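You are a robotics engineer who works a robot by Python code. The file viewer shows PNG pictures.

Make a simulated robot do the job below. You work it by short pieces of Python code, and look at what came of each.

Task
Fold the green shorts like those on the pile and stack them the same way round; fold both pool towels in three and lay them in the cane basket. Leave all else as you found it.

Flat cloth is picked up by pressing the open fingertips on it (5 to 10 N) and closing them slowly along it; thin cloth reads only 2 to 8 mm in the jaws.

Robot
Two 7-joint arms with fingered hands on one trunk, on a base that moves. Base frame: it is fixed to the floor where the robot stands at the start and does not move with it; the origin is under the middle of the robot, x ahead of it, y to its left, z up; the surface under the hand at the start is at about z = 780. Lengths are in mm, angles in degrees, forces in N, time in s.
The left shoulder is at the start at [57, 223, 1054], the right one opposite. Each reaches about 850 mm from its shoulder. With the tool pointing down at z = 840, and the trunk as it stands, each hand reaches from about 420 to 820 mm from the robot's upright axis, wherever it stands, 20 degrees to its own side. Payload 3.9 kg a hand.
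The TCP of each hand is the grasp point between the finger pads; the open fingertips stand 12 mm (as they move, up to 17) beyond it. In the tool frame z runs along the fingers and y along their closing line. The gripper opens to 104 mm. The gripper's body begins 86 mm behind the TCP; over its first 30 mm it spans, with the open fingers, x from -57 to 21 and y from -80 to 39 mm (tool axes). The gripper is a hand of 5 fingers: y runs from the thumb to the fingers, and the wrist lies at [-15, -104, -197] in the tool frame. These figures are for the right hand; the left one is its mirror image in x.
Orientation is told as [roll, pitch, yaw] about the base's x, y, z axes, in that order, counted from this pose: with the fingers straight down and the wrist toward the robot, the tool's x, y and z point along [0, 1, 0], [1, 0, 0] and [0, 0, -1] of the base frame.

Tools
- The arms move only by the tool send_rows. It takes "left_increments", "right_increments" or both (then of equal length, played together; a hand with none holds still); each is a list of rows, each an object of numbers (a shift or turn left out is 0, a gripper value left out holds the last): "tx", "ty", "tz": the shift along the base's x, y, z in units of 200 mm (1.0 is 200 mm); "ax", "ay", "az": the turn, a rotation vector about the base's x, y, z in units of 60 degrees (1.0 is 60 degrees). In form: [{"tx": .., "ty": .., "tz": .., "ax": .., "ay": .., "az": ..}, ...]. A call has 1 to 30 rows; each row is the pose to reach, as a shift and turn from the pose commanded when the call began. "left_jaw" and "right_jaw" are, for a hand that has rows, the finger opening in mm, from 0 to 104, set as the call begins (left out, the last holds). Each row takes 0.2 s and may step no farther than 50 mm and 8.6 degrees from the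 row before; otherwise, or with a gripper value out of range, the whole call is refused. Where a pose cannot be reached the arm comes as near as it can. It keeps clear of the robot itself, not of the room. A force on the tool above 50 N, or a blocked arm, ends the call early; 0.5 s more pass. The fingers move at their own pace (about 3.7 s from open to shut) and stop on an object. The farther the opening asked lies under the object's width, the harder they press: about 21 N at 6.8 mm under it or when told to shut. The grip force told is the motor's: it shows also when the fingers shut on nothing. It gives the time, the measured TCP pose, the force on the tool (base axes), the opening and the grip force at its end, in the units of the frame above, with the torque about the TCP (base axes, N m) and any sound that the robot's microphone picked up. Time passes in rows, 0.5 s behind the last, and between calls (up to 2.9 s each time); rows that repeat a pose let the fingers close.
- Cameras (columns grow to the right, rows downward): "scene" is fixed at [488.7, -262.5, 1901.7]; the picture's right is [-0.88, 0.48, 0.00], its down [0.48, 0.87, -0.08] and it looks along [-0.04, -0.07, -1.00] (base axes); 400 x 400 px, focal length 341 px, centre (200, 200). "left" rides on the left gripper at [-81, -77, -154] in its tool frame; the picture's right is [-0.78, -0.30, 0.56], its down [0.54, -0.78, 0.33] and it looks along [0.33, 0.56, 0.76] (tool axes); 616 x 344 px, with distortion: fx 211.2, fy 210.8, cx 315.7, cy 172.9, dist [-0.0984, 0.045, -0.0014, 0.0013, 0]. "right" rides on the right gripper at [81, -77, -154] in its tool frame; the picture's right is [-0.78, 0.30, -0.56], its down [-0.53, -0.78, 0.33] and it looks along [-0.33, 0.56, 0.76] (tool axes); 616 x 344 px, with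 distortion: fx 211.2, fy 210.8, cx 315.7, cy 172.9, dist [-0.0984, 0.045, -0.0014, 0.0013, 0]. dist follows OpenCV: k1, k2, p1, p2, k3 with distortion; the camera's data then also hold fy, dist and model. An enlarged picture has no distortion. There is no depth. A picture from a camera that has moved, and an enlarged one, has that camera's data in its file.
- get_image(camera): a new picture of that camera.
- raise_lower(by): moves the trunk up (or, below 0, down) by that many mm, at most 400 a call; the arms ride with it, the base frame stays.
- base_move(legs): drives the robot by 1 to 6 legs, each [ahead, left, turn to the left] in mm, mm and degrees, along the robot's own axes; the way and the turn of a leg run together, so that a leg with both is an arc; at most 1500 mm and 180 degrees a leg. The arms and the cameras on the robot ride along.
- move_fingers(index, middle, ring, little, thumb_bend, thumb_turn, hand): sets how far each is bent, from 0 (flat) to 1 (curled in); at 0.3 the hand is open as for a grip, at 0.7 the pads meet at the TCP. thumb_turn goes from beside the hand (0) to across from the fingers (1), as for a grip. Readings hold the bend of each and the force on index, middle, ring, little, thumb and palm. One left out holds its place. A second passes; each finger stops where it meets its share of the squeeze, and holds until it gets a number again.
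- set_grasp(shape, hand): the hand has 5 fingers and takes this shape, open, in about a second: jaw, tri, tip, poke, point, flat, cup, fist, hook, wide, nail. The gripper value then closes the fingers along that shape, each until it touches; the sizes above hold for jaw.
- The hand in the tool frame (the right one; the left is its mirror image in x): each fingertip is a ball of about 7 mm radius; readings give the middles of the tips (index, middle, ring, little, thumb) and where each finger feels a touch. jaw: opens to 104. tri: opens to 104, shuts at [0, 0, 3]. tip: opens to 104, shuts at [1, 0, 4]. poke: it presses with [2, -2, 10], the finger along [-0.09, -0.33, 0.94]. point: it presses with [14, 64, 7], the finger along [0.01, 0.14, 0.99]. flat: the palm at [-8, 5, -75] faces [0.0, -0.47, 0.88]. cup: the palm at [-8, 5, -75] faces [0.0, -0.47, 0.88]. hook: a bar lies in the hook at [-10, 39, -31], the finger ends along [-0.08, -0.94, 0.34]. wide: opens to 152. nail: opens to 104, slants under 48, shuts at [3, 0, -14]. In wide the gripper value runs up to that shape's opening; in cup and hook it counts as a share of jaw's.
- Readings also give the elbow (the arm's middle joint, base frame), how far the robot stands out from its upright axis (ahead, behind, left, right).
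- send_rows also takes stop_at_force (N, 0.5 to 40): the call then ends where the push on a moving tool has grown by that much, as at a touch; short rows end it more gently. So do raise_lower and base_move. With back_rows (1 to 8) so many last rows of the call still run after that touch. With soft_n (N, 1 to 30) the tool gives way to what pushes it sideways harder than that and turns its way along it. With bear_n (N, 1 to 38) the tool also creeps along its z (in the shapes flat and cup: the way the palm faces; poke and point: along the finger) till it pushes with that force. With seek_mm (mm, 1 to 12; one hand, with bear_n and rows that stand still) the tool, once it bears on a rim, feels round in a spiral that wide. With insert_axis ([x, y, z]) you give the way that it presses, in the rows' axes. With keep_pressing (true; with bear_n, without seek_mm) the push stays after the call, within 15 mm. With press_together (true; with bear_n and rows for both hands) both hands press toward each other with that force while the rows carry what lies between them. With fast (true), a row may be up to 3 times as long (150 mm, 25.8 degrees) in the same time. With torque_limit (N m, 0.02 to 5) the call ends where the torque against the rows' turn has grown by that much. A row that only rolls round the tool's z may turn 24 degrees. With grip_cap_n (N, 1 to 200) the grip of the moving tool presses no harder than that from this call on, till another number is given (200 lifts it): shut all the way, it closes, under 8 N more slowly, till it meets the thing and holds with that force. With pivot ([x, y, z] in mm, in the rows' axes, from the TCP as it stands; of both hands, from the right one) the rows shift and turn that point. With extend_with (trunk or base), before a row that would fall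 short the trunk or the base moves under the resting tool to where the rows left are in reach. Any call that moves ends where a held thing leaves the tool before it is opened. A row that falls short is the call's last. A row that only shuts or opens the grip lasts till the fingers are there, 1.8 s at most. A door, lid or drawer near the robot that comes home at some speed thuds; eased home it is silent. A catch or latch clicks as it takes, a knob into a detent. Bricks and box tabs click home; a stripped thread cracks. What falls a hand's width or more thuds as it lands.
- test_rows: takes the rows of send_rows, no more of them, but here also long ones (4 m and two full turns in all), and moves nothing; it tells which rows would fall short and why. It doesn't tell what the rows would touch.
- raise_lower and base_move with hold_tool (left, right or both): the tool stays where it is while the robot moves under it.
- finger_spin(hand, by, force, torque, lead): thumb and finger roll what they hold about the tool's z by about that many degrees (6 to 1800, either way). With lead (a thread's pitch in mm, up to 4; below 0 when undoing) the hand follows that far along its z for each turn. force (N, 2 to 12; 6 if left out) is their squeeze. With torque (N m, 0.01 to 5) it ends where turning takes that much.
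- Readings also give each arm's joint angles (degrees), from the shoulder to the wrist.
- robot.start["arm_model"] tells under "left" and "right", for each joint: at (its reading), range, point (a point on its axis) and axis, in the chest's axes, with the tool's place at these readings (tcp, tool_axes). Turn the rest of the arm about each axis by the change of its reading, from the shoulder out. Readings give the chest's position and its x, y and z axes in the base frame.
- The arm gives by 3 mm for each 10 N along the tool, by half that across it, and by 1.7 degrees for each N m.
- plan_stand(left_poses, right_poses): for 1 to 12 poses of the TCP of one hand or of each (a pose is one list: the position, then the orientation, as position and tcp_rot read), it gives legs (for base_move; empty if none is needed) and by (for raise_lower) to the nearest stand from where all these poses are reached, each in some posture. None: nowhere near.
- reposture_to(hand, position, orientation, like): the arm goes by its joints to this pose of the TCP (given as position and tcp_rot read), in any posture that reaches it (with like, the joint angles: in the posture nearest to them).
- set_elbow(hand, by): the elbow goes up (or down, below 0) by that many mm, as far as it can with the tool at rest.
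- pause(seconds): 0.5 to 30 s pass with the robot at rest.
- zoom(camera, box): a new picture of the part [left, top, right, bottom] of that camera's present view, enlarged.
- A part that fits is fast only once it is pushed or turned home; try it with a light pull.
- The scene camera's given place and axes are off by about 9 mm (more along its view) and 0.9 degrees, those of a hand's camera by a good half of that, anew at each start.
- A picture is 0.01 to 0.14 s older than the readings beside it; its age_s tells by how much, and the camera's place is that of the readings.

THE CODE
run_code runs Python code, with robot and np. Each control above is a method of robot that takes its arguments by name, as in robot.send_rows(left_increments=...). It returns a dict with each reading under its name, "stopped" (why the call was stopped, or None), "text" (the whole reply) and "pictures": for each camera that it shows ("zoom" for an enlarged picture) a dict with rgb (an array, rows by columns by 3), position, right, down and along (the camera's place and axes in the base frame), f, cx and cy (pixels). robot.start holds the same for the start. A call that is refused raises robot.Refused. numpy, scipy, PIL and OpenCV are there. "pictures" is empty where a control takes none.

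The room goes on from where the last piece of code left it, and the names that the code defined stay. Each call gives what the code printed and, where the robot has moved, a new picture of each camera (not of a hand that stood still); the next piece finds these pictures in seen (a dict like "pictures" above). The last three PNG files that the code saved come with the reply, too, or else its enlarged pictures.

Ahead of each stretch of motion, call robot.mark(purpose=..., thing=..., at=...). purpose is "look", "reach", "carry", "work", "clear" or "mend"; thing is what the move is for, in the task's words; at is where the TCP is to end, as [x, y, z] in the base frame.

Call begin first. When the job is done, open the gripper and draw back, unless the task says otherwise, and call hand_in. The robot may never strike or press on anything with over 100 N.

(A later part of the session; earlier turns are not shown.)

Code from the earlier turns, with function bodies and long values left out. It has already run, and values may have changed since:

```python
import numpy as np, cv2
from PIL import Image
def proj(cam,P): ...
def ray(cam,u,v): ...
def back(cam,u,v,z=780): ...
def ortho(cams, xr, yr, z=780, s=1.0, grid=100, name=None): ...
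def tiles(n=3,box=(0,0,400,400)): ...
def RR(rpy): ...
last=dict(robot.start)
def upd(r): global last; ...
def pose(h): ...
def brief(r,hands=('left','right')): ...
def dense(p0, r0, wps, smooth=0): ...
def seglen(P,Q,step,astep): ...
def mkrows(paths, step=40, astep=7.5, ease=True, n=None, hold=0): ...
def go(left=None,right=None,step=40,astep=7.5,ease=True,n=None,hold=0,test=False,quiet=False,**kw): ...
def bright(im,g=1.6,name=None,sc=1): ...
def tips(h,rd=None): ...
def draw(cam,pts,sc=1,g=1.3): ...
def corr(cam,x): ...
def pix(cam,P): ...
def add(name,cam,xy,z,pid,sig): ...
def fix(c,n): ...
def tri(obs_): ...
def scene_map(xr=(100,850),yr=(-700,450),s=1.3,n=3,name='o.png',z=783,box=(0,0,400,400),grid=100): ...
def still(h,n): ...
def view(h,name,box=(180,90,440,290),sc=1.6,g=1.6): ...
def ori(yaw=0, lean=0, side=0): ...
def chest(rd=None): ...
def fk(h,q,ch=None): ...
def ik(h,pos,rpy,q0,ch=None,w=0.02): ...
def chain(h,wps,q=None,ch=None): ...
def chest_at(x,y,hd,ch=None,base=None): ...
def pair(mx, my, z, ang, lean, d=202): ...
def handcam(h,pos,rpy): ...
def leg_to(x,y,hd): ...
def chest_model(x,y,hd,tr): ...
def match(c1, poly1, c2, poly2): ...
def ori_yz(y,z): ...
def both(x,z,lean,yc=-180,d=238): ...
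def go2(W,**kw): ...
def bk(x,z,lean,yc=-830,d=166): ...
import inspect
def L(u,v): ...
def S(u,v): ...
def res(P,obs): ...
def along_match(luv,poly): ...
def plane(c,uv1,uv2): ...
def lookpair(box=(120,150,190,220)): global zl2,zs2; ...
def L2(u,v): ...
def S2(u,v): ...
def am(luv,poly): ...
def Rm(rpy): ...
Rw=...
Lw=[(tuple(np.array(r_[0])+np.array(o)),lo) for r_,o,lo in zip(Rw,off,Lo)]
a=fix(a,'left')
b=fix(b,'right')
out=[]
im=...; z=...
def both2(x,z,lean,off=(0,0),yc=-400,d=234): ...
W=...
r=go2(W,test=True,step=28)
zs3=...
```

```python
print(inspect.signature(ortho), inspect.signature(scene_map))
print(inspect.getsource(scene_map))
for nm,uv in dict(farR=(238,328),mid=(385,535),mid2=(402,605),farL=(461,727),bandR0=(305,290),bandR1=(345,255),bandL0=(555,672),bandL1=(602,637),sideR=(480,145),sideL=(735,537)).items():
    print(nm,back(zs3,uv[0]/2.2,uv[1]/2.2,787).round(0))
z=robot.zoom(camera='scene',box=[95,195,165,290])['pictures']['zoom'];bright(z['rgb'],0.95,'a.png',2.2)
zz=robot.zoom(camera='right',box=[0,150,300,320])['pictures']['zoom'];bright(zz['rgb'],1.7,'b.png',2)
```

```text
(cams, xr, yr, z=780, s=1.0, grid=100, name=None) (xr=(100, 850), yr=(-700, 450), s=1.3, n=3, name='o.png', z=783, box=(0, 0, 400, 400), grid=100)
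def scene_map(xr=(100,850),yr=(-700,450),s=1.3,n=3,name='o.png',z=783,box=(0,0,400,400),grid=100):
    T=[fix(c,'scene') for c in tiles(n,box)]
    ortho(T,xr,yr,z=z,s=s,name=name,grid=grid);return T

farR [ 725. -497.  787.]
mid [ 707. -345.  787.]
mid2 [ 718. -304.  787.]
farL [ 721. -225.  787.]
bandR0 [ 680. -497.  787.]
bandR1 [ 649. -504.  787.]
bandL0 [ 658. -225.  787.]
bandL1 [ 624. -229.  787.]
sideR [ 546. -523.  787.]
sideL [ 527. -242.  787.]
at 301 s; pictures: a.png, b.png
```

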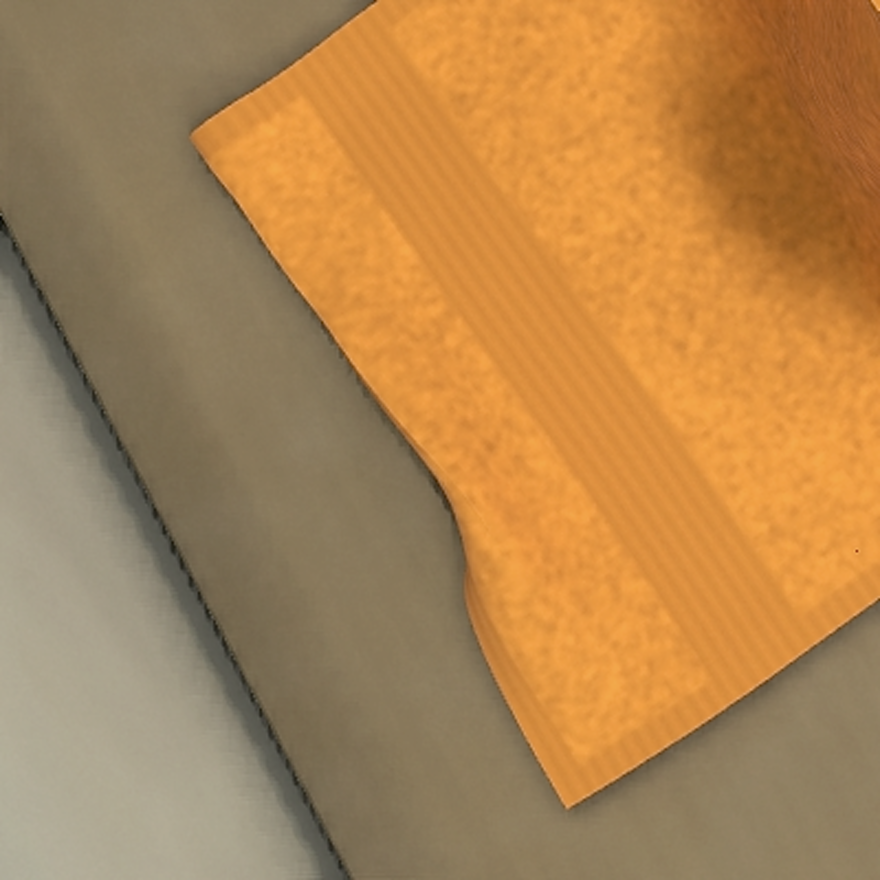

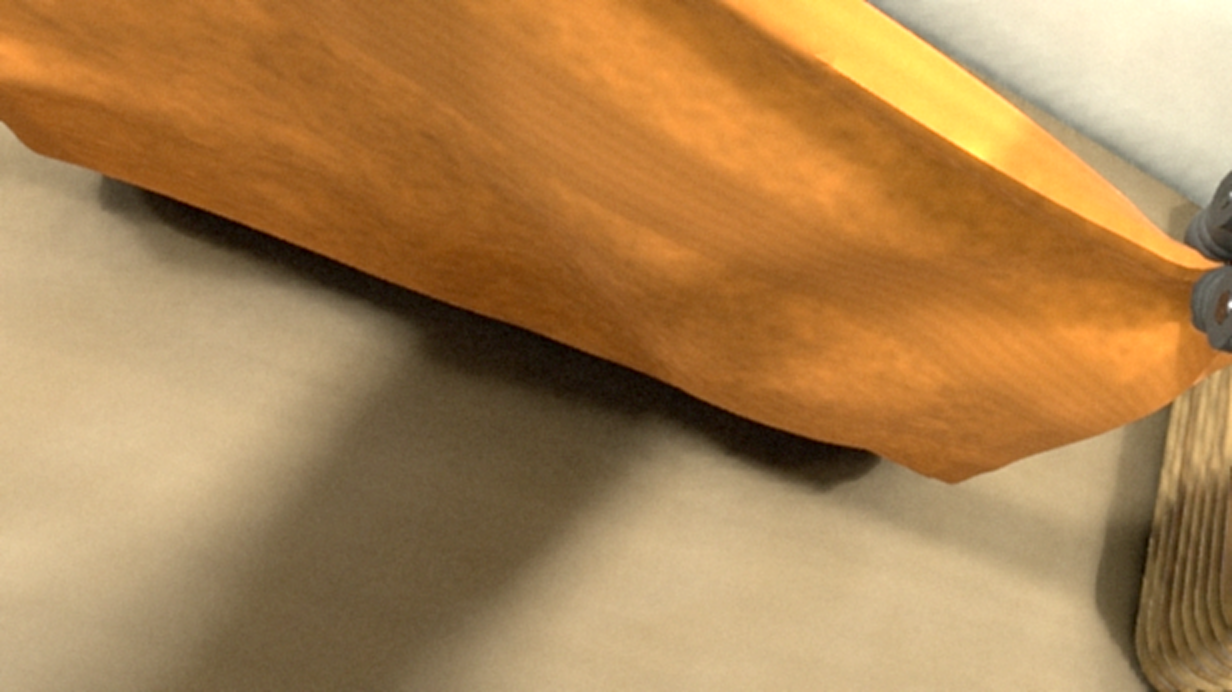

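```python
zR=fix(robot.zoom(camera='right',box=[190,170,350,280])['pictures']['zoom'],'right')
zL=fix(robot.zoom(camera='left',box=[285,170,445,285])['pictures']['zoom'],'left')
def enh(im,name,sc=2):
    g=im.astype(np.float32); b=cv2.GaussianBlur(g,(0,0),25)
    o=np.clip(128*1.1+ (cv2.GaussianBlur(g,(0,0),0.8)/(b+4)-1)*330,0,255).astype(np.uint8)
    o=cv2.resize(o,None,fx=sc,fy=sc,interpolation=cv2.INTER_CUBIC);Image.fromarray(o).save(name);return o
o1=enh(zR['rgb'],'a.png');o2=enh(zL['rgb'],'b.png')
for o,c,h,nm,sg in ((o1,zR,'right','a.png',-1),(o2,zL,'left','b.png',1)):
    p,_=pose(h)
    for dz in range(0,140,20):
        for dy in (20,0,-30):
            P=p+np.array([dz*0.15,sg*dy,-dz]);u,v=pix(c,P)*2
            cv2.circle(o,(int(u),int(v)),3,(0,0,255) if dy else (255,0,0),-1)
    Image.fromarray(o).save(nm)
z=robot.zoom(camera='scene',box=[135,135,185,185])['pictures']['zoom'];bright(z['rgb'],1.0,'c.png',2)
```

```text
at 301 s; pictures: a.png, b.png, c.png
```

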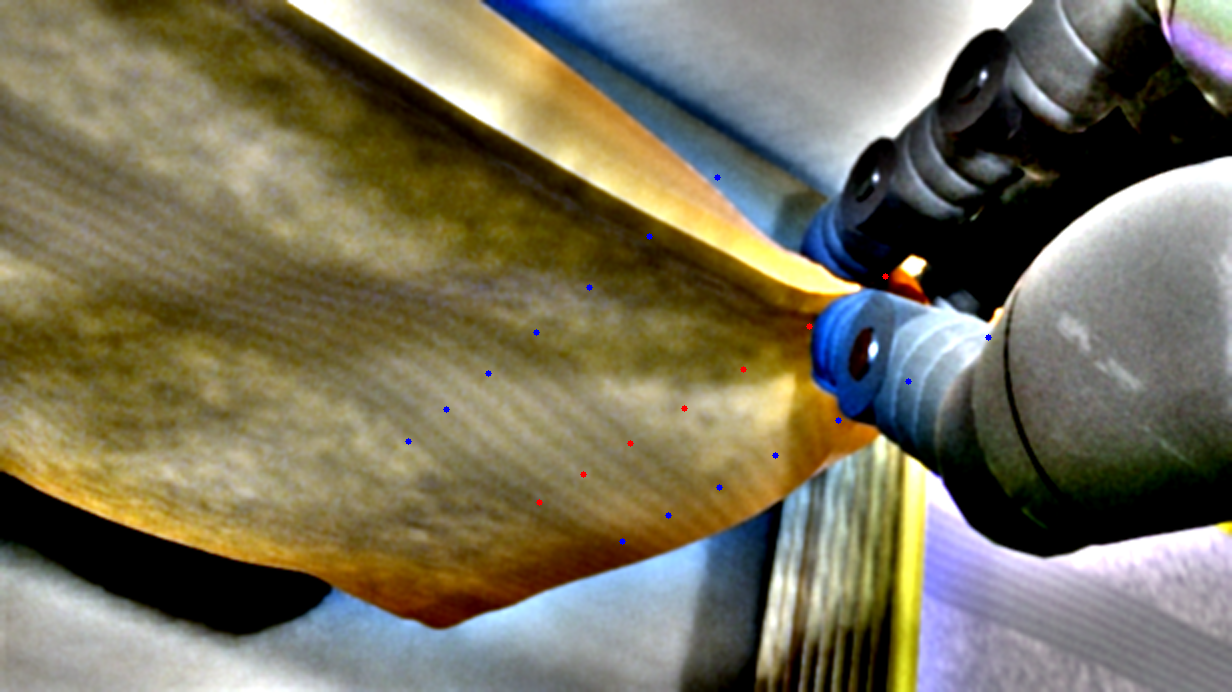

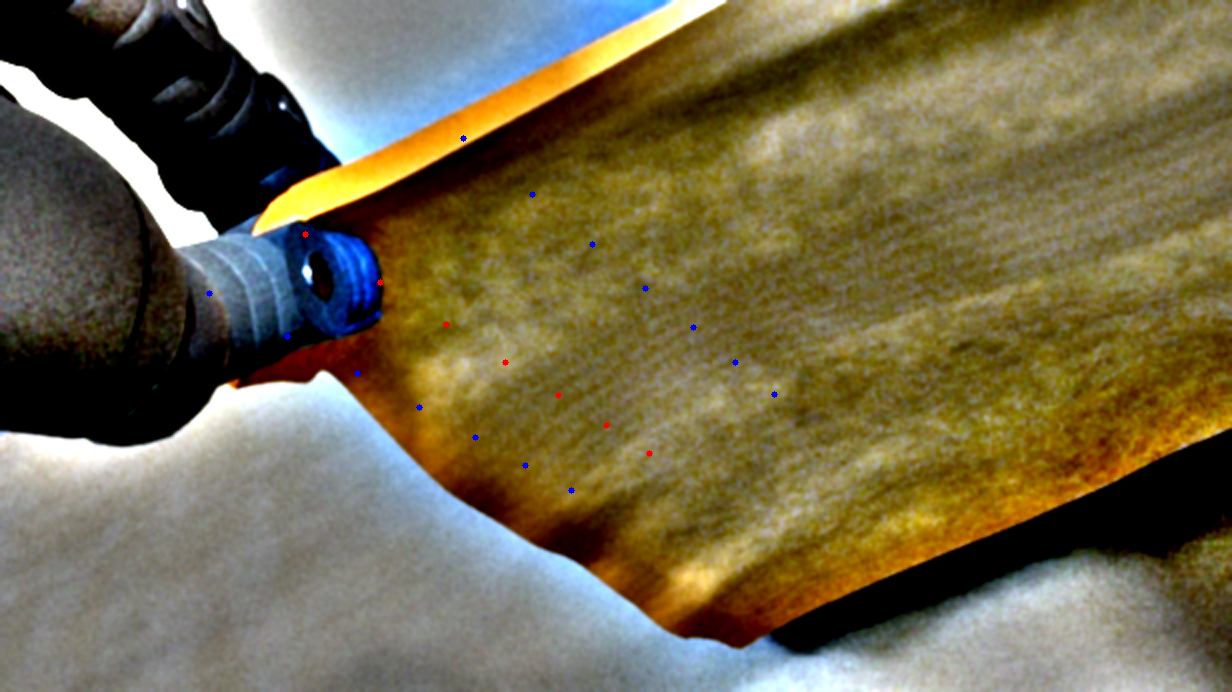

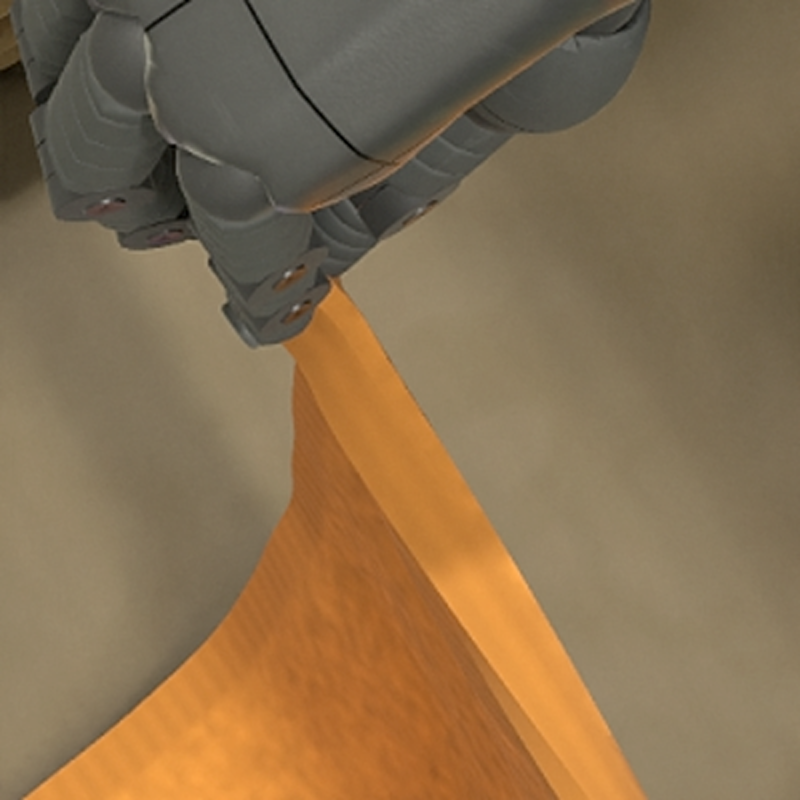

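```python
W=[both2(430,1045,14,(0,-8),d=231),both2(380,1022,8,(0,-3),d=231),both2(345,1000,4,(0,-3),d=231)]
r=go2(W,test=True,step=22)
if 'every row' in r['text']:
    robot.mark(purpose='work',thing='orange pool towel: lay it out flat',at=[345,-400,1000])
    go2(W,step=22)
    zs3=fix(robot.zoom(camera='scene',box=[90,130,250,290])['pictures']['zoom'],'scene')
    bright(zs3['rgb'],1.0,'a.png',2.2)
```

```text
left hand would fall short: row 3, 4, 5, 6, 7, 8, 9 (row 3: joint 4, 6 at its end (1 is at the shoulder); short by 14.0 mm and 2.0 degrees; the last pose is in reach with the trunk moved by -200.0 mm; with extend_with the robot looks for a place from which the rows are in reach)
right hand would fall short: row 6, 7, 8, 9 (row 6: joint 4 at its end (1 is at the shoulder); short by 17.0 mm and 2.0 degrees; no clear posture reaches the last pose from here; it does with the base -71.0 mm ahead and 71.0 to the left; it does with the tool turned by [0.0, 15.0, 0.0] degrees about the base axes; with extend_with the robot looks for a place from which the rows are in reach)
left fingertips at the last pose, as now bent (base frame): [[352.0, -287.0, 996.0], [347.0, -276.0, 995.0], [345.0, -257.0, 999.0], [347.0, -241.0, 1012.0], [336.0, -285.0, 995.0]]
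right fingertips at the last pose, as now bent (base frame): [[347.0, -509.0, 993.0], [347.0, -528.0, 992.0], [345.0, -543.0, 997.0], [346.0, -557.0, 1010.0], [335.0, -516.0, 995.0]]
at 301 s; pictures: scene
```

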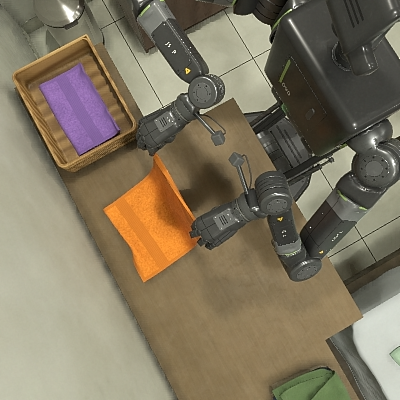

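```python
W=[both2(462,1036,11,(2,-10),d=232),both2(438,1012,1,(0,-3),d=231)]
r=go2(W,test=True,step=22)
if 'every row' in r['text']:
    robot.mark(purpose='work',thing='orange pool towel: lay it out flat',at=[353,-400,1012])
    go2(W,step=22,quiet=True)
    r=upd(robot.base_move(legs=[[-85,0,0]]));brief(r,('left','right'))
    print([l for l in r['text'].split('\n') if 'base' in l.lower()][:3])
    zs3=fix(robot.zoom(camera='scene',box=[90,130,250,290])['pictures']['zoom'],'scene')
    bright(zs3['rgb'],1.0,'a.png',2.2)
```

```text
every row is in reach
left fingertips at the last pose, as now bent (base frame): [[445.0, -287.0, 1007.0], [440.0, -276.0, 1007.0], [438.0, -257.0, 1011.0], [441.0, -241.0, 1024.0], [429.0, -285.0, 1008.0]]
right fingertips at the last pose, as now bent (base frame): [[440.0, -509.0, 1005.0], [439.0, -528.0, 1004.0], [438.0, -543.0, 1009.0], [440.0, -557.0, 1022.0], [428.0, -516.0, 1007.0]]
t 304.3 stopped: None
  left [353.8, -283.6, 1012.3] [0.1, -0.9, 0.0] F [0.3, 0.0, 0.1] open 0.0 grip 20.8 ff [0.0, 0.0, 0.0, 0.0, 0.0, 0.1] elb [211.0, -23.0, 1036.0]
  right [353.5, -515.1, 1009.1] [-0.4, -0.9, 0.1] F [0.2, 0.2, 0.0] open 0.0 grip 21.2 ff [0.0, 0.0, 0.0, 0.1, 0.0, 0.0] elb [255.0, -829.0, 1249.0]
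   
[]
at 304 s; pictures: scene, right, left, a.png
```

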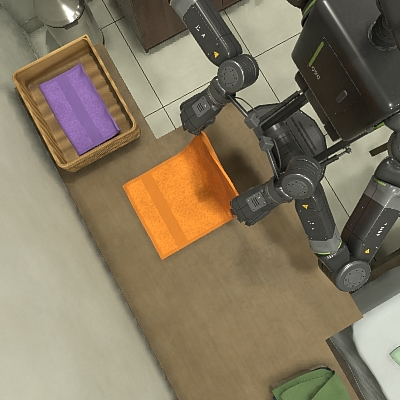

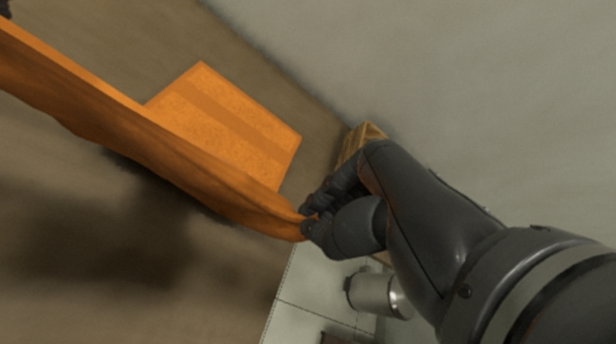

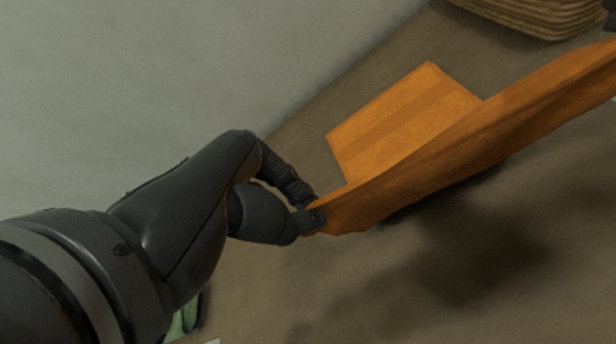

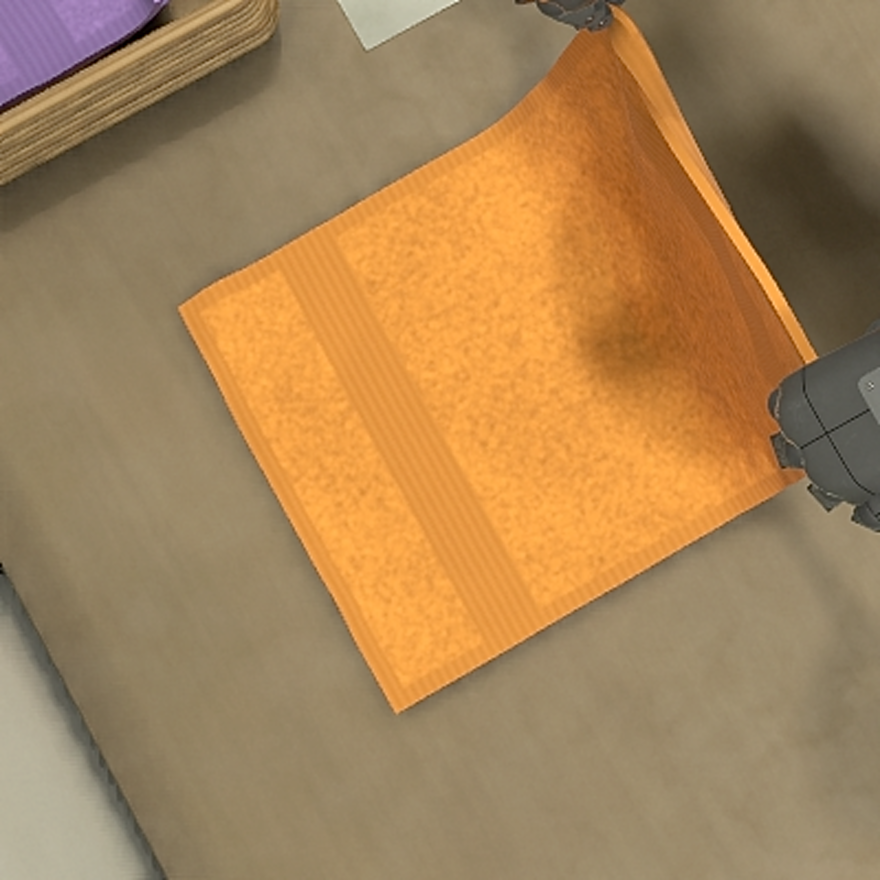

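```python
for nm,uv in dict(farR=(178,308),farL=(398,713),bandR0=(277,267),bandR1=(333,235),bandL0=(490,660),bandL1=(546,626),sideR=(480,135),sideL=(760,503)).items():
    print(nm,back(zs3,uv[0]/2.2,uv[1]/2.2,787).round(0))
print({k:v for k,v in last.items() if k not in('pictures','text')}.keys())
print(last['text'][:1500])
```

```text
farR [ 633. -535.  787.]
farL [ 634. -258.  787.]
bandR0 [ 569. -528.  787.]
bandR1 [ 530. -528.  787.]
bandL0 [ 572. -258.  787.]
bandL1 [ 533. -260.  787.]
sideR [ 423. -538.  787.]
sideL [ 386. -260.  787.]
dict_keys(['stopped', 'time', 'left_position', 'left_tcp_rot', 'left_wrist_force', 'left_wrist_torque', 'left_opening', 'left_finger_force', 'left_shape', 'left_bend', 'left_finger forces', 'left_fingertips', 'left_joint angles', 'left_elbow', 'right_position', 'right_tcp_rot', 'right_wrist_force', 'right_wrist_torque', 'right_opening', 'right_finger_force', 'right_shape', 'right_bend', 'right_finger forces', 'right_fingertips', 'right_joint angles', 'right_elbow', 'trunk travel left (down, up)', 'robot x, y, heading', 'stands out', 'chest position', 'chest axes', 'arm_model', "left joints allow a turn about the tool's z of", "right joints allow a turn about the tool's z of", 'left_mean force', 'right_mean force', 'right_touch', 'left_touch'])
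time: 304.3
left_position: [353.8, -283.6, 1012.3]
left_tcp_rot: [0.1, -0.9, 0.0]
left_wrist_force: [0.3, 0.0, 0.1]
left_wrist_torque: [-0.02, 0.03, -0.04]
left_opening: 0.0
left_finger_force: 20.8
left_shape: jaw
left_bend: [0.68, 0.71, 0.72, 0.72, 0.7, 1.0]
left_finger forces: [0.0, 0.0, 0.0, 0.0, 0.0, 0.1]
left_fingertips: [[-2.3, 6.0, 5.7], [7.6, 1.9, 5.4], [27.0, -0.8, 1.4], [43.1, 2.7, -11.9], [-0.9, -10.4, 4.7]]
left_joint angles: [56.1, 37.5, -43.2, 137.2, 42.9, -115.3, 64.3]
left_elbow: [211.0, -23.0, 1036.0]
right_position: [353.5, -515.1, 1009.1]
right_tcp_rot: [-0.4, -0.9, 0.1]
right_wrist_force: [0.2, 0.2, 0.0]
right_wrist_torque: [0.02, 0.01, 0.0]
right_opening: 0.0
right_finger_force: 21.2
right_shape: jaw
right_bend: [0.7, 0.71, 0.72, 0.72, 0.68, 1.0]
right_finger forces: [0.0, 0.0, 0.0, 0.1, 0.0, 0.0]
right_fingertips: [[6.5, 2.2, 4.3], [-13.3, 0.8, 4.2], [-27.9, 0.4, 0.1], [-41.6, 2.8, -12.2], [-0.9, -9.8, 2.2]]
right_joint angles: [106.6, 34.9, -99.4, 132.4, 60.6, -87.0, 99.6]
right_elbow: [255.0, -829.0, 1249.0]
trunk travel left (down, up): [-296.0, 95.0]
robot x, y, heading: [-36.9, -432.5, -0.4]
stands out: [430.0, 370.0, 490.0, 460.0]
chest position: [-54.3, -433.6, 1181.7]
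chest axes: [[0.9994, -0.0019, -0.0355], [0.0019, 1.0, -0.0002], [0.0355, 0.0002, 0.9994]]
at 304 s; pictures: none, as the robot has not moved
```

```python
yc=-397
def b3(x,z,lean,d=232): return both2(x,z,lean,(0,0),yc=yc,d=d)
W=[b3(316,966,-3),b3(280,924,-9),b3(322,920,-16),b3(378,893,-25),b3(416,852,-34),b3(432,819,-38)]
r=go2(W,test=True,step=18)
```

```text
every row is in reach
left fingertips at the last pose, as now bent (base frame): [[433.0, -284.0, 811.0], [429.0, -273.0, 814.0], [430.0, -254.0, 819.0], [441.0, -238.0, 827.0], [421.0, -282.0, 822.0]]
right fingertips at the last pose, as now bent (base frame): [[431.0, -507.0, 815.0], [430.0, -526.0, 816.0], [432.0, -541.0, 820.0], [441.0, -555.0, 828.0], [423.0, -514.0, 824.0]]
at 305 s; pictures: scene
```

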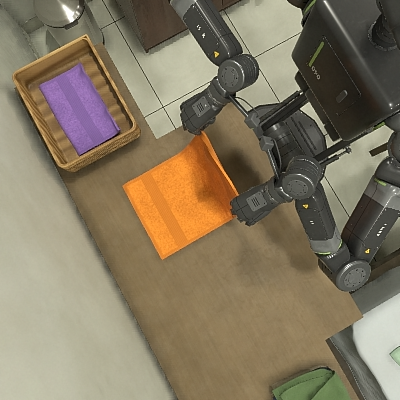

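```python
robot.mark(purpose='work',thing='orange pool towel: fold the near third over',at=[432,-397,819])
go2(W,step=18)
T=scene_map(xr=(200,720),yr=(-620,-180),s=2,n=2,name='o.png',z=790,box=(110,110,290,290),grid=50)
```

```text
t 309.0 stopped: None
  left [431.2, -280.8, 818.5] [0.0, 38.0, -0.2] F [-0.4, 0.1, 0.1] open 0.0 grip 21.3 ff [0.0, 0.1, 0.1, 0.0, 0.1, 0.0] elb [239.0, -69.0, 1029.0]
  right [431.5, -513.1, 819.2] [0.3, 38.0, 0.1] F [0.4, 0.1, -0.2] open 0.0 grip 20.8 ff [0.1, 0.0, 0.0, 0.0, 0.0, 0.0] elb [292.0, -758.0, 1132.0]
   left joints allow a turn about the tool's z of: [90.0, -90.0] | right joints allow a turn about the tool's z of: [80.0, -90.0]
at 309 s; pictures: scene, right, left, o.png
```

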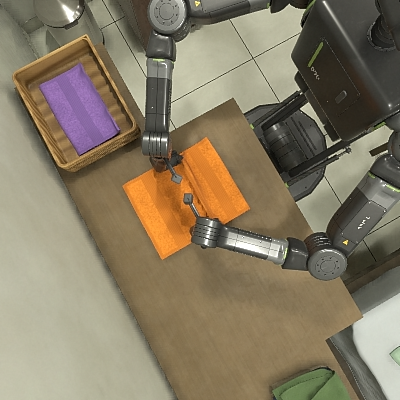

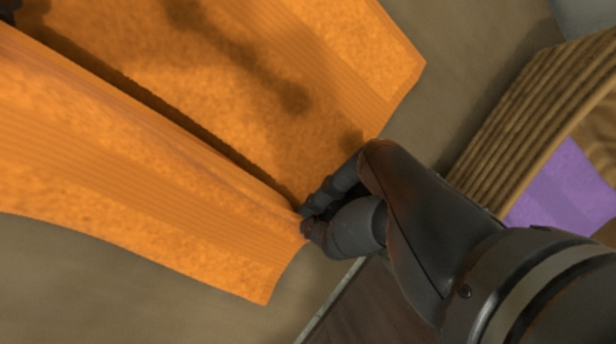

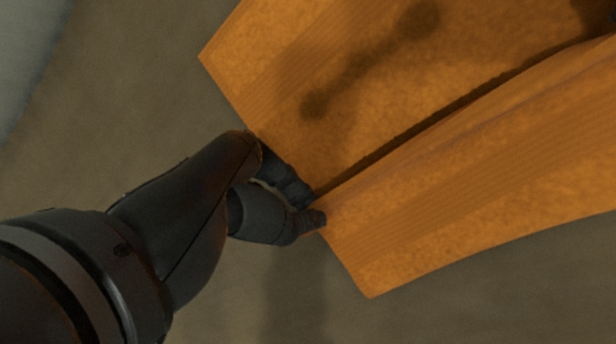

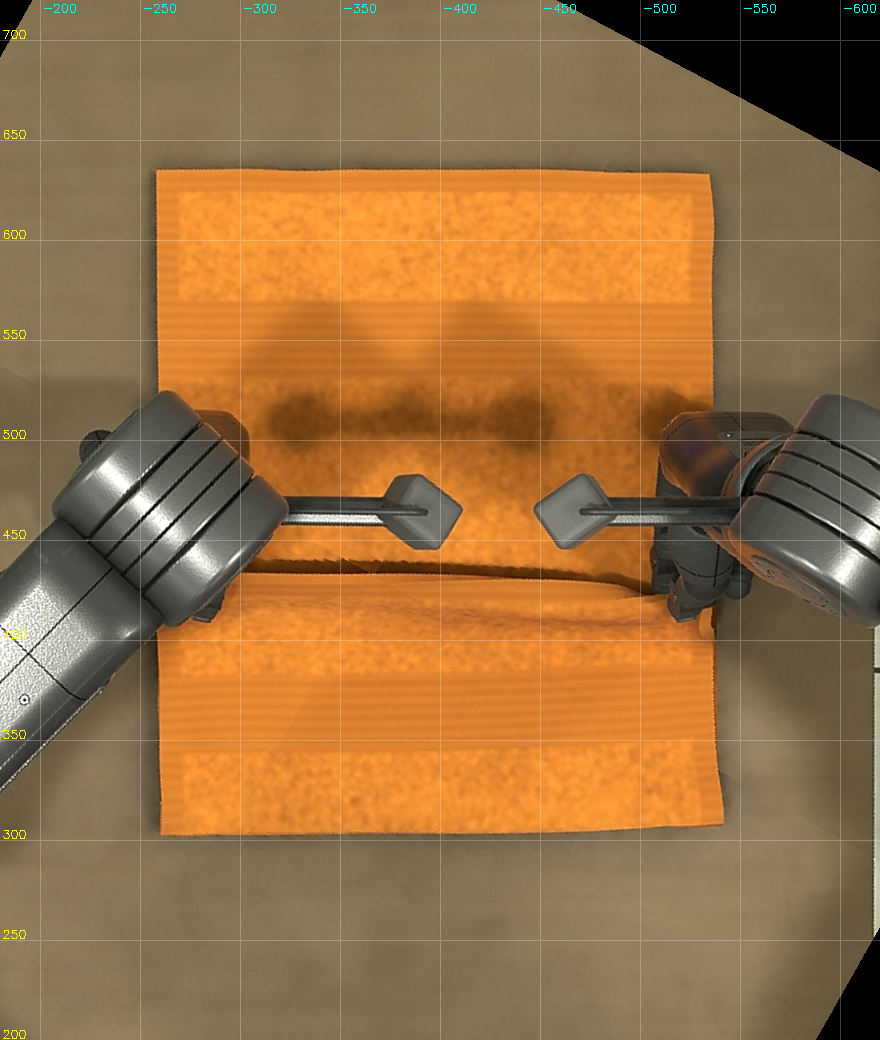

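```python
robot.mark(purpose='work',thing='orange pool towel: fold the near third over',at=[440,-397,817])
go2([b3(440,817,-38)],n=2,quiet=True)
robot.mark(purpose='clear',thing='orange pool towel',at=[485,-397,828])
go2([b3(441,816,-38),b3(445,816,-38),b3(484,827,-38)],n=8,ease=False,test=True)
rows=mkrows({'left':[b3(441,816,-38)[0]],'right':[b3(441,816,-38)[1]]},n=1)
def seq(P):
    out={'left_increments':[],'right_increments':[]}
    for w in P:
        r_=mkrows({'left':[w[0]],'right':[w[1]]},n=1,ease=False)
        for k in out: out[k]+=r_[k]
    return out
P=[b3(441,816,-38),b3(442,816,-38),b3(444,816,-38),b3(448,816,-38),b3(457,818,-38),b3(471,823,-37),b3(492,830,-33),b3(520,836,-27),b3(550,838,-20),b3(578,835,-13),b3(600,828,-7),b3(612,820,-2),b3(616,814,0)]
rows=seq(P)
print(robot.test_rows(**rows)['text'])
r=upd(robot.send_rows(**rows,left_jaw=36,right_jaw=36));brief(r,('left','right'))
T=scene_map(xr=(200,720),yr=(-620,-180),s=2,n=2,name='o.png',z=790,box=(110,110,290,290),grid=50)
```

```text
every row is in reach
left fingertips at the last pose, as now bent (base frame): [[486.0, -284.0, 821.0], [482.0, -273.0, 823.0], [483.0, -254.0, 827.0], [493.0, -238.0, 836.0], [474.0, -282.0, 830.0]]
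right fingertips at the last pose, as now bent (base frame): [[483.0, -507.0, 823.0], [481.0, -526.0, 824.0], [484.0, -541.0, 827.0], [493.0, -555.0, 836.0], [475.0, -514.0, 832.0]]
every row is in reach
left fingertips at the last pose, as now bent (base frame): [[621.0, -284.0, 810.0], [617.0, -273.0, 809.0], [615.0, -254.0, 813.0], [618.0, -238.0, 826.0], [606.0, -282.0, 810.0]]
right fingertips at the last pose, as now bent (base frame): [[618.0, -507.0, 810.0], [616.0, -526.0, 810.0], [616.0, -541.0, 814.0], [618.0, -555.0, 826.0], [606.0, -514.0, 812.0]]
t 312.9 stopped: None
  left [616.4, -280.6, 813.9] [0.1, -0.3, 0.0] F [-0.4, 0.0, 0.6] open 36.7 grip 0.0 ff [0.1, 0.0, 0.0, 0.0, 0.1, 0.1] elb [255.0, -100.0, 1032.0]
  right [616.2, -512.9, 813.8] [-0.1, 0.0, 0.3] F [0.0, -0.1, 0.1] open 35.3 grip 0.0 ff [0.0, 0.0, 0.0, 0.0, 0.0, 0.0] elb [301.0, -719.0, 1125.0]
   left joints allow a turn about the tool's z of: [60.0, -70.0] | right joints allow a turn about the tool's z of: [50.0, -30.0]
at 313 s; pictures: scene, right, left, o.png
```

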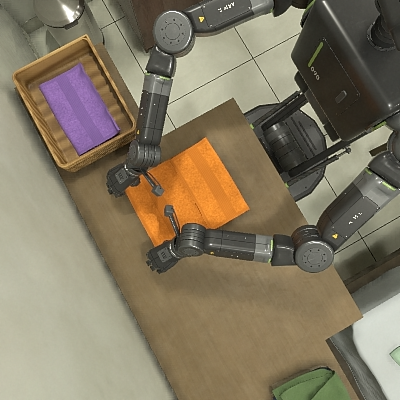

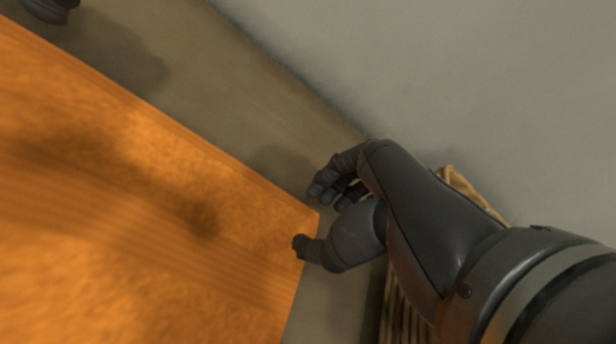

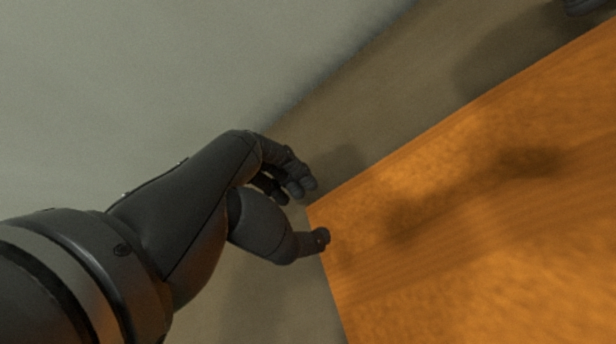

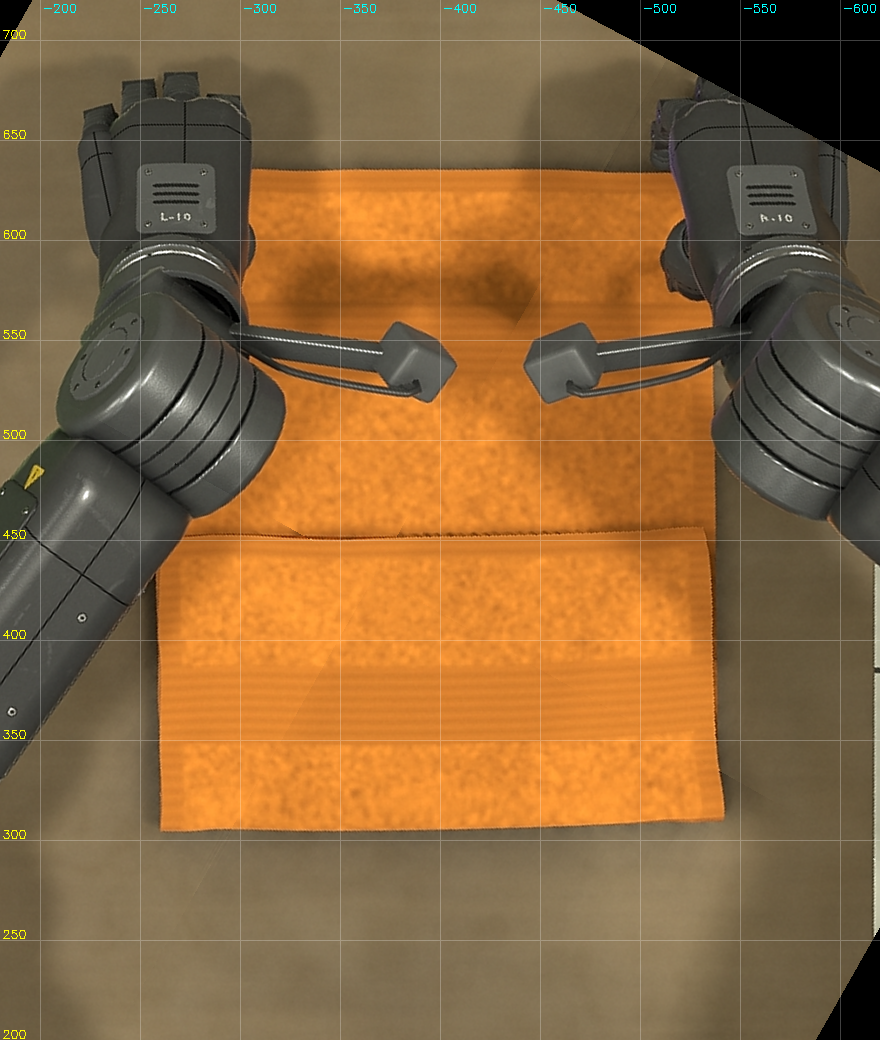

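```python
print(back(fix(seen['left'],'left'),306,207,787).round(0),back(fix(seen['right'],'right'),320,214,787).round(0))
robot.mark(purpose='reach',thing='orange pool towel, far corners',at=[617,-397,795])
go2([b3(617,802,0,d=233)],n=2,quiet=True)
r=upd(robot.send_rows(**still('left',5),**still('right',5),bear_n=7));brief(r,('left','right'))
r=upd(robot.send_rows(**still('left',8),**still('right',8),bear_n=7,left_jaw=0,right_jaw=0));brief(r,('left','right'))
a=view('left','a.png',box=(240,150,400,270),sc=1.6,g=1.5);b=view('right','b.png',box=(230,150,390,270),sc=1.6,g=1.3)
```

```text
[ 639. -259.  787.] [ 635. -534.  787.]
t 315.4 stopped: None
  left [616.5, -281.1, 793.0] [-0.2, 0.4, 0.0] F [-0.3, 0.6, 6.8] open 37.0 grip 0.1 ff [0.0, 0.0, 0.0, 0.0, 0.0, 0.1] elb [255.0, -109.0, 1025.0]
  right [616.4, -513.6, 793.8] [0.0, 0.2, -0.2] F [0.0, 0.1, 6.9] open 36.4 grip 0.1 ff [0.1, 0.1, 0.0, 0.1, 0.0, 0.1] elb [300.0, -710.0, 1111.0]
   left joints allow a turn about the tool's z of: [60.0, -60.0] | right joints allow a turn about the tool's z of: [50.0, -20.0]
t 318.8 stopped: None
  left [617.0, -281.7, 793.0] [-0.2, 0.3, 0.0] F [0.4, 0.3, 6.8] open 0.0 grip 21.2 ff [0.1, 0.1, 0.1, 0.0, 0.0, 0.0] elb [255.0, -110.0, 1025.0]
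  right [616.4, -513.4, 793.6] [0.0, 0.1, -0.2] F [-1.3, -0.5, 7.0] open 0.0 grip 21.0 ff [0.1, 0.1, 0.0, 0.0, 0.0, 0.0] elb [300.0, -710.0, 1110.0]
   left joints allow a turn about the tool's z of: [60.0, -60.0] | right joints allow a turn about the tool's z of: [50.0, -20.0]
at 319 s; pictures: scene, right, left, a.png, b.png
```

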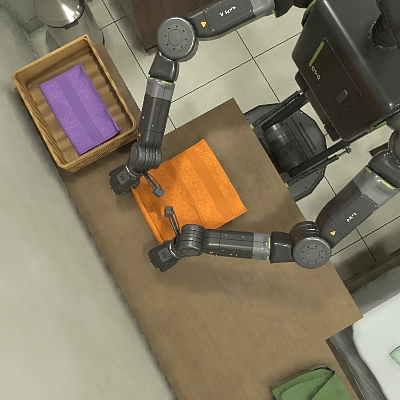

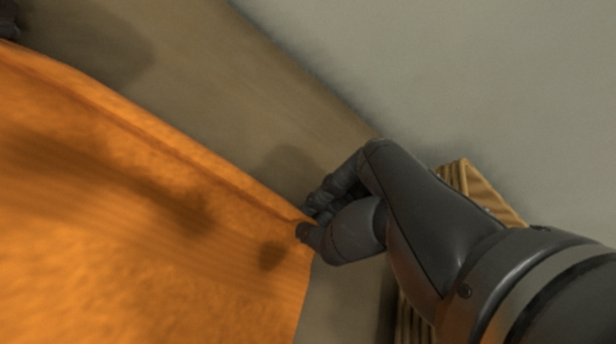

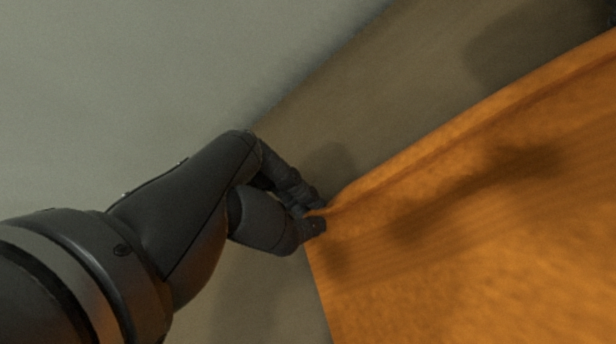

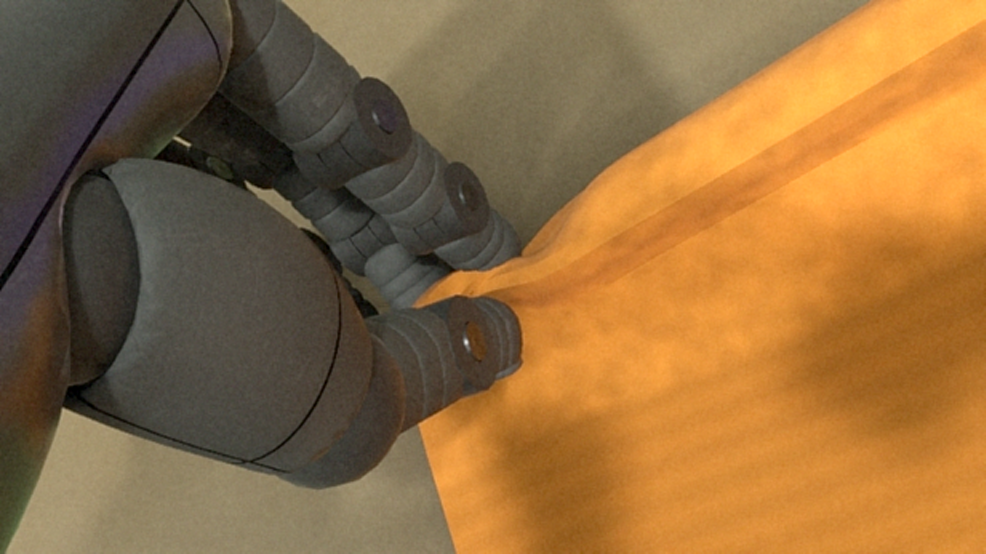

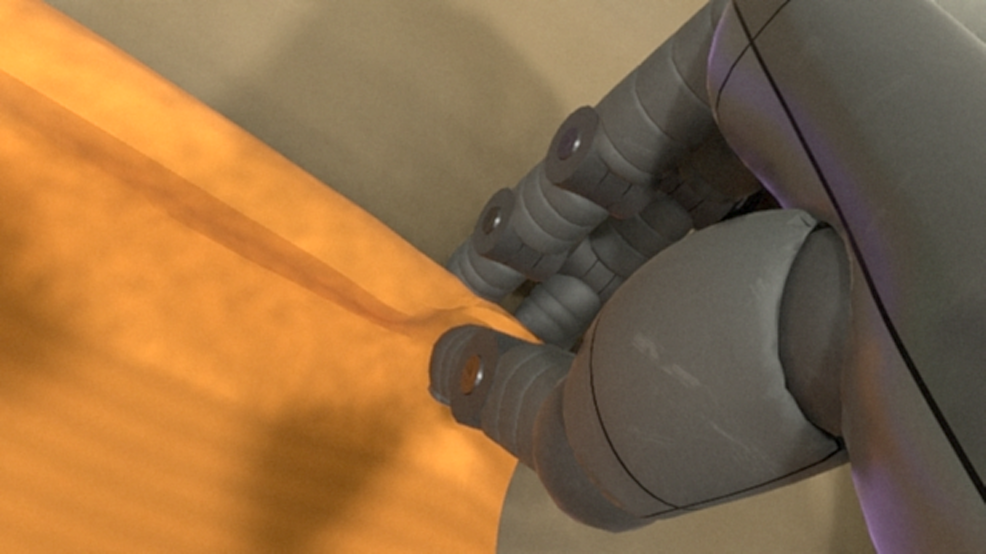

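```python
W=[b3(612,812,3),b3(588,852,12),b3(538,890,24),b3(468,903,35),b3(403,878,45),b3(364,832,50)]
r=go2(W,test=True,step=22)
if 'every row' in r['text']:
    robot.mark(purpose='work',thing='orange pool towel: fold the far third over',at=[364,-397,832])
    go2(W,step=22)
    T=scene_map(xr=(200,620),yr=(-620,-180),s=2,n=2,name='o.png',z=800,box=(120,110,300,290),grid=50)
    a=view('left','a.png',box=(220,130,460,330),sc=1.6,g=1.5);b=view('right','b.png',box=(160,130,400,330),sc=1.6,g=1.3)
```

```text
every row is in reach
left fingertips at the last pose, as now bent (base frame): [[366.0, -287.0, 826.0], [367.0, -269.0, 825.0], [363.0, -252.0, 827.0], [356.0, -237.0, 837.0], [356.0, -280.0, 814.0]]
right fingertips at the last pose, as now bent (base frame): [[369.0, -507.0, 828.0], [367.0, -526.0, 826.0], [365.0, -541.0, 828.0], [356.0, -556.0, 837.0], [357.0, -512.0, 815.0]]
t 323.5 stopped: None
  left [363.8, -279.5, 827.4] [0.2, -49.8, 0.0] F [-0.2, 0.0, -0.1] open 0.0 grip 20.3 ff [0.1, 0.0, 0.0, 0.0, 0.0, 0.0] elb [52.0, 13.0, 950.0]
  right [364.2, -513.4, 828.5] [0.2, -50.2, -0.1] F [0.5, 1.1, 0.6] open 0.0 grip 20.7 ff [0.0, 0.1, 0.0, 0.1, 0.1, 0.0] elb [206.0, -803.0, 989.0]
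   left joints allow a turn about the tool's z of: [290.0, -140.0] | right joints allow a turn about the tool's z of: [130.0, -300.0]
at 324 s; pictures: scene, right, left, o.png, a.png, b.png
```

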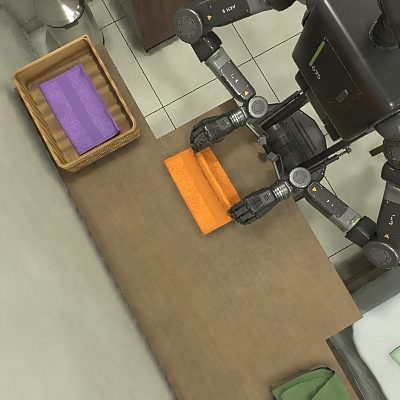

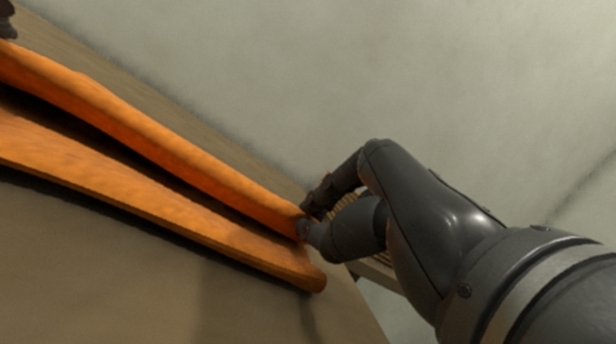

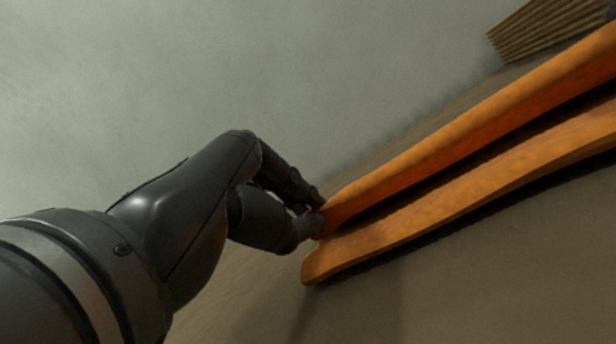

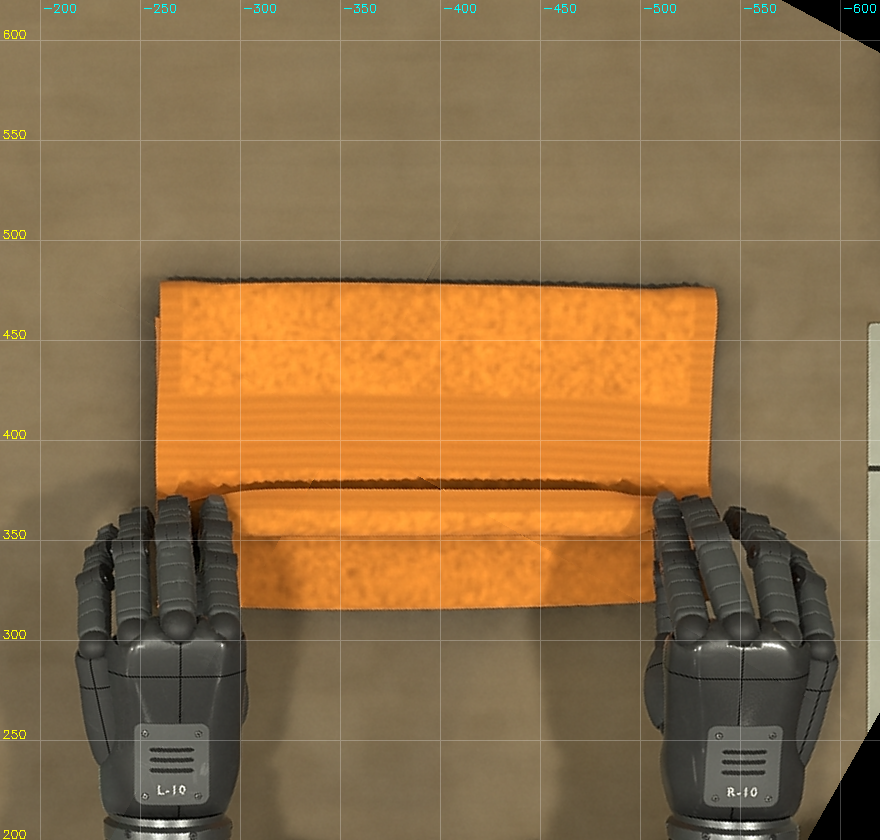

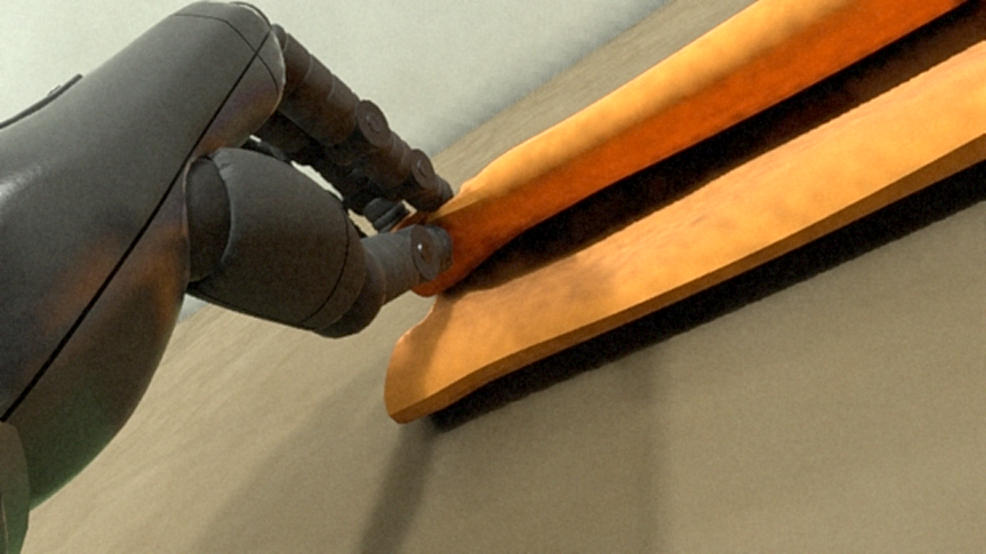

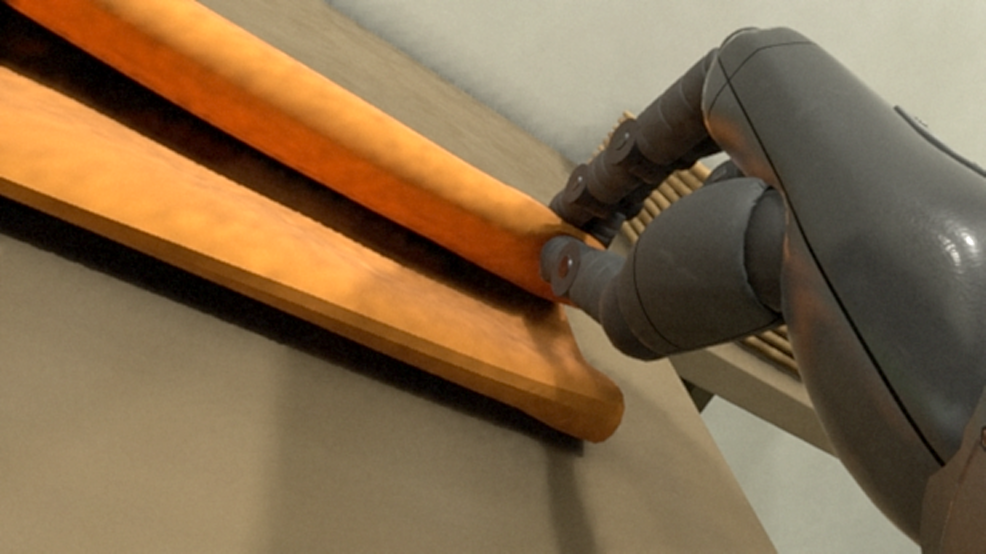

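```python
robot.mark(purpose='clear',thing='orange pool towel',at=[305,-397,836])
P=[b3(364,829,50),b3(363,830,49),b3(360,831,48),b3(354,831,46),b3(346,831,44),b3(336,831,41),b3(325,832,38),b3(313,834,36),b3(304,837,35)]
rows=seq(P)
t=robot.test_rows(**rows)['text'];print(t[:300])
if 'every row' in t:
    r=upd(robot.send_rows(**rows,left_jaw=42,right_jaw=42));brief(r,('left','right'))
    T=scene_map(xr=(200,620),yr=(-620,-180),s=2,n=2,name='o.png',z=800,box=(120,110,300,290),grid=50)
    a=view('left','a.png',box=(260,60,600,300),sc=1.6,g=1.5);b=view('right','b.png',box=(20,60,360,300),sc=1.6,g=1.3)
```

```text
every row is in reach
left fingertips at the last pose, as now bent (base frame): [[308.0, -289.0, 835.0], [308.0, -271.0, 834.0], [303.0, -254.0, 837.0], [299.0, -239.0, 848.0], [295.0, -282.0, 827.0]]
right fingertips at the last pose, as now bent (base frame): [[310.0, -506.0, 836.0], [309.0, -52
t 325.8 stopped: None
  left [304.0, -280.3, 838.0] [0.1, -35.8, -0.3] F [0.0, 0.9, 0.3] open 42.3 grip 0.1 ff [0.0, 0.0, 0.0, 0.0, 0.1, 0.0] elb [40.0, 30.0, 964.0]
  right [303.7, -513.6, 837.7] [-0.3, -35.1, 0.2] F [0.5, 0.5, 0.4] open 42.0 grip 0.1 ff [0.1, 0.0, 0.0, 0.1, 0.0, 0.0] elb [177.0, -822.0, 972.0]
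   left joints allow a turn about the tool's z of: [300.0, -100.0] | right joints allow a turn about the tool's z of: [80.0, -240.0]
at 326 s; pictures: scene, right, left, o.png, a.png, b.png
```

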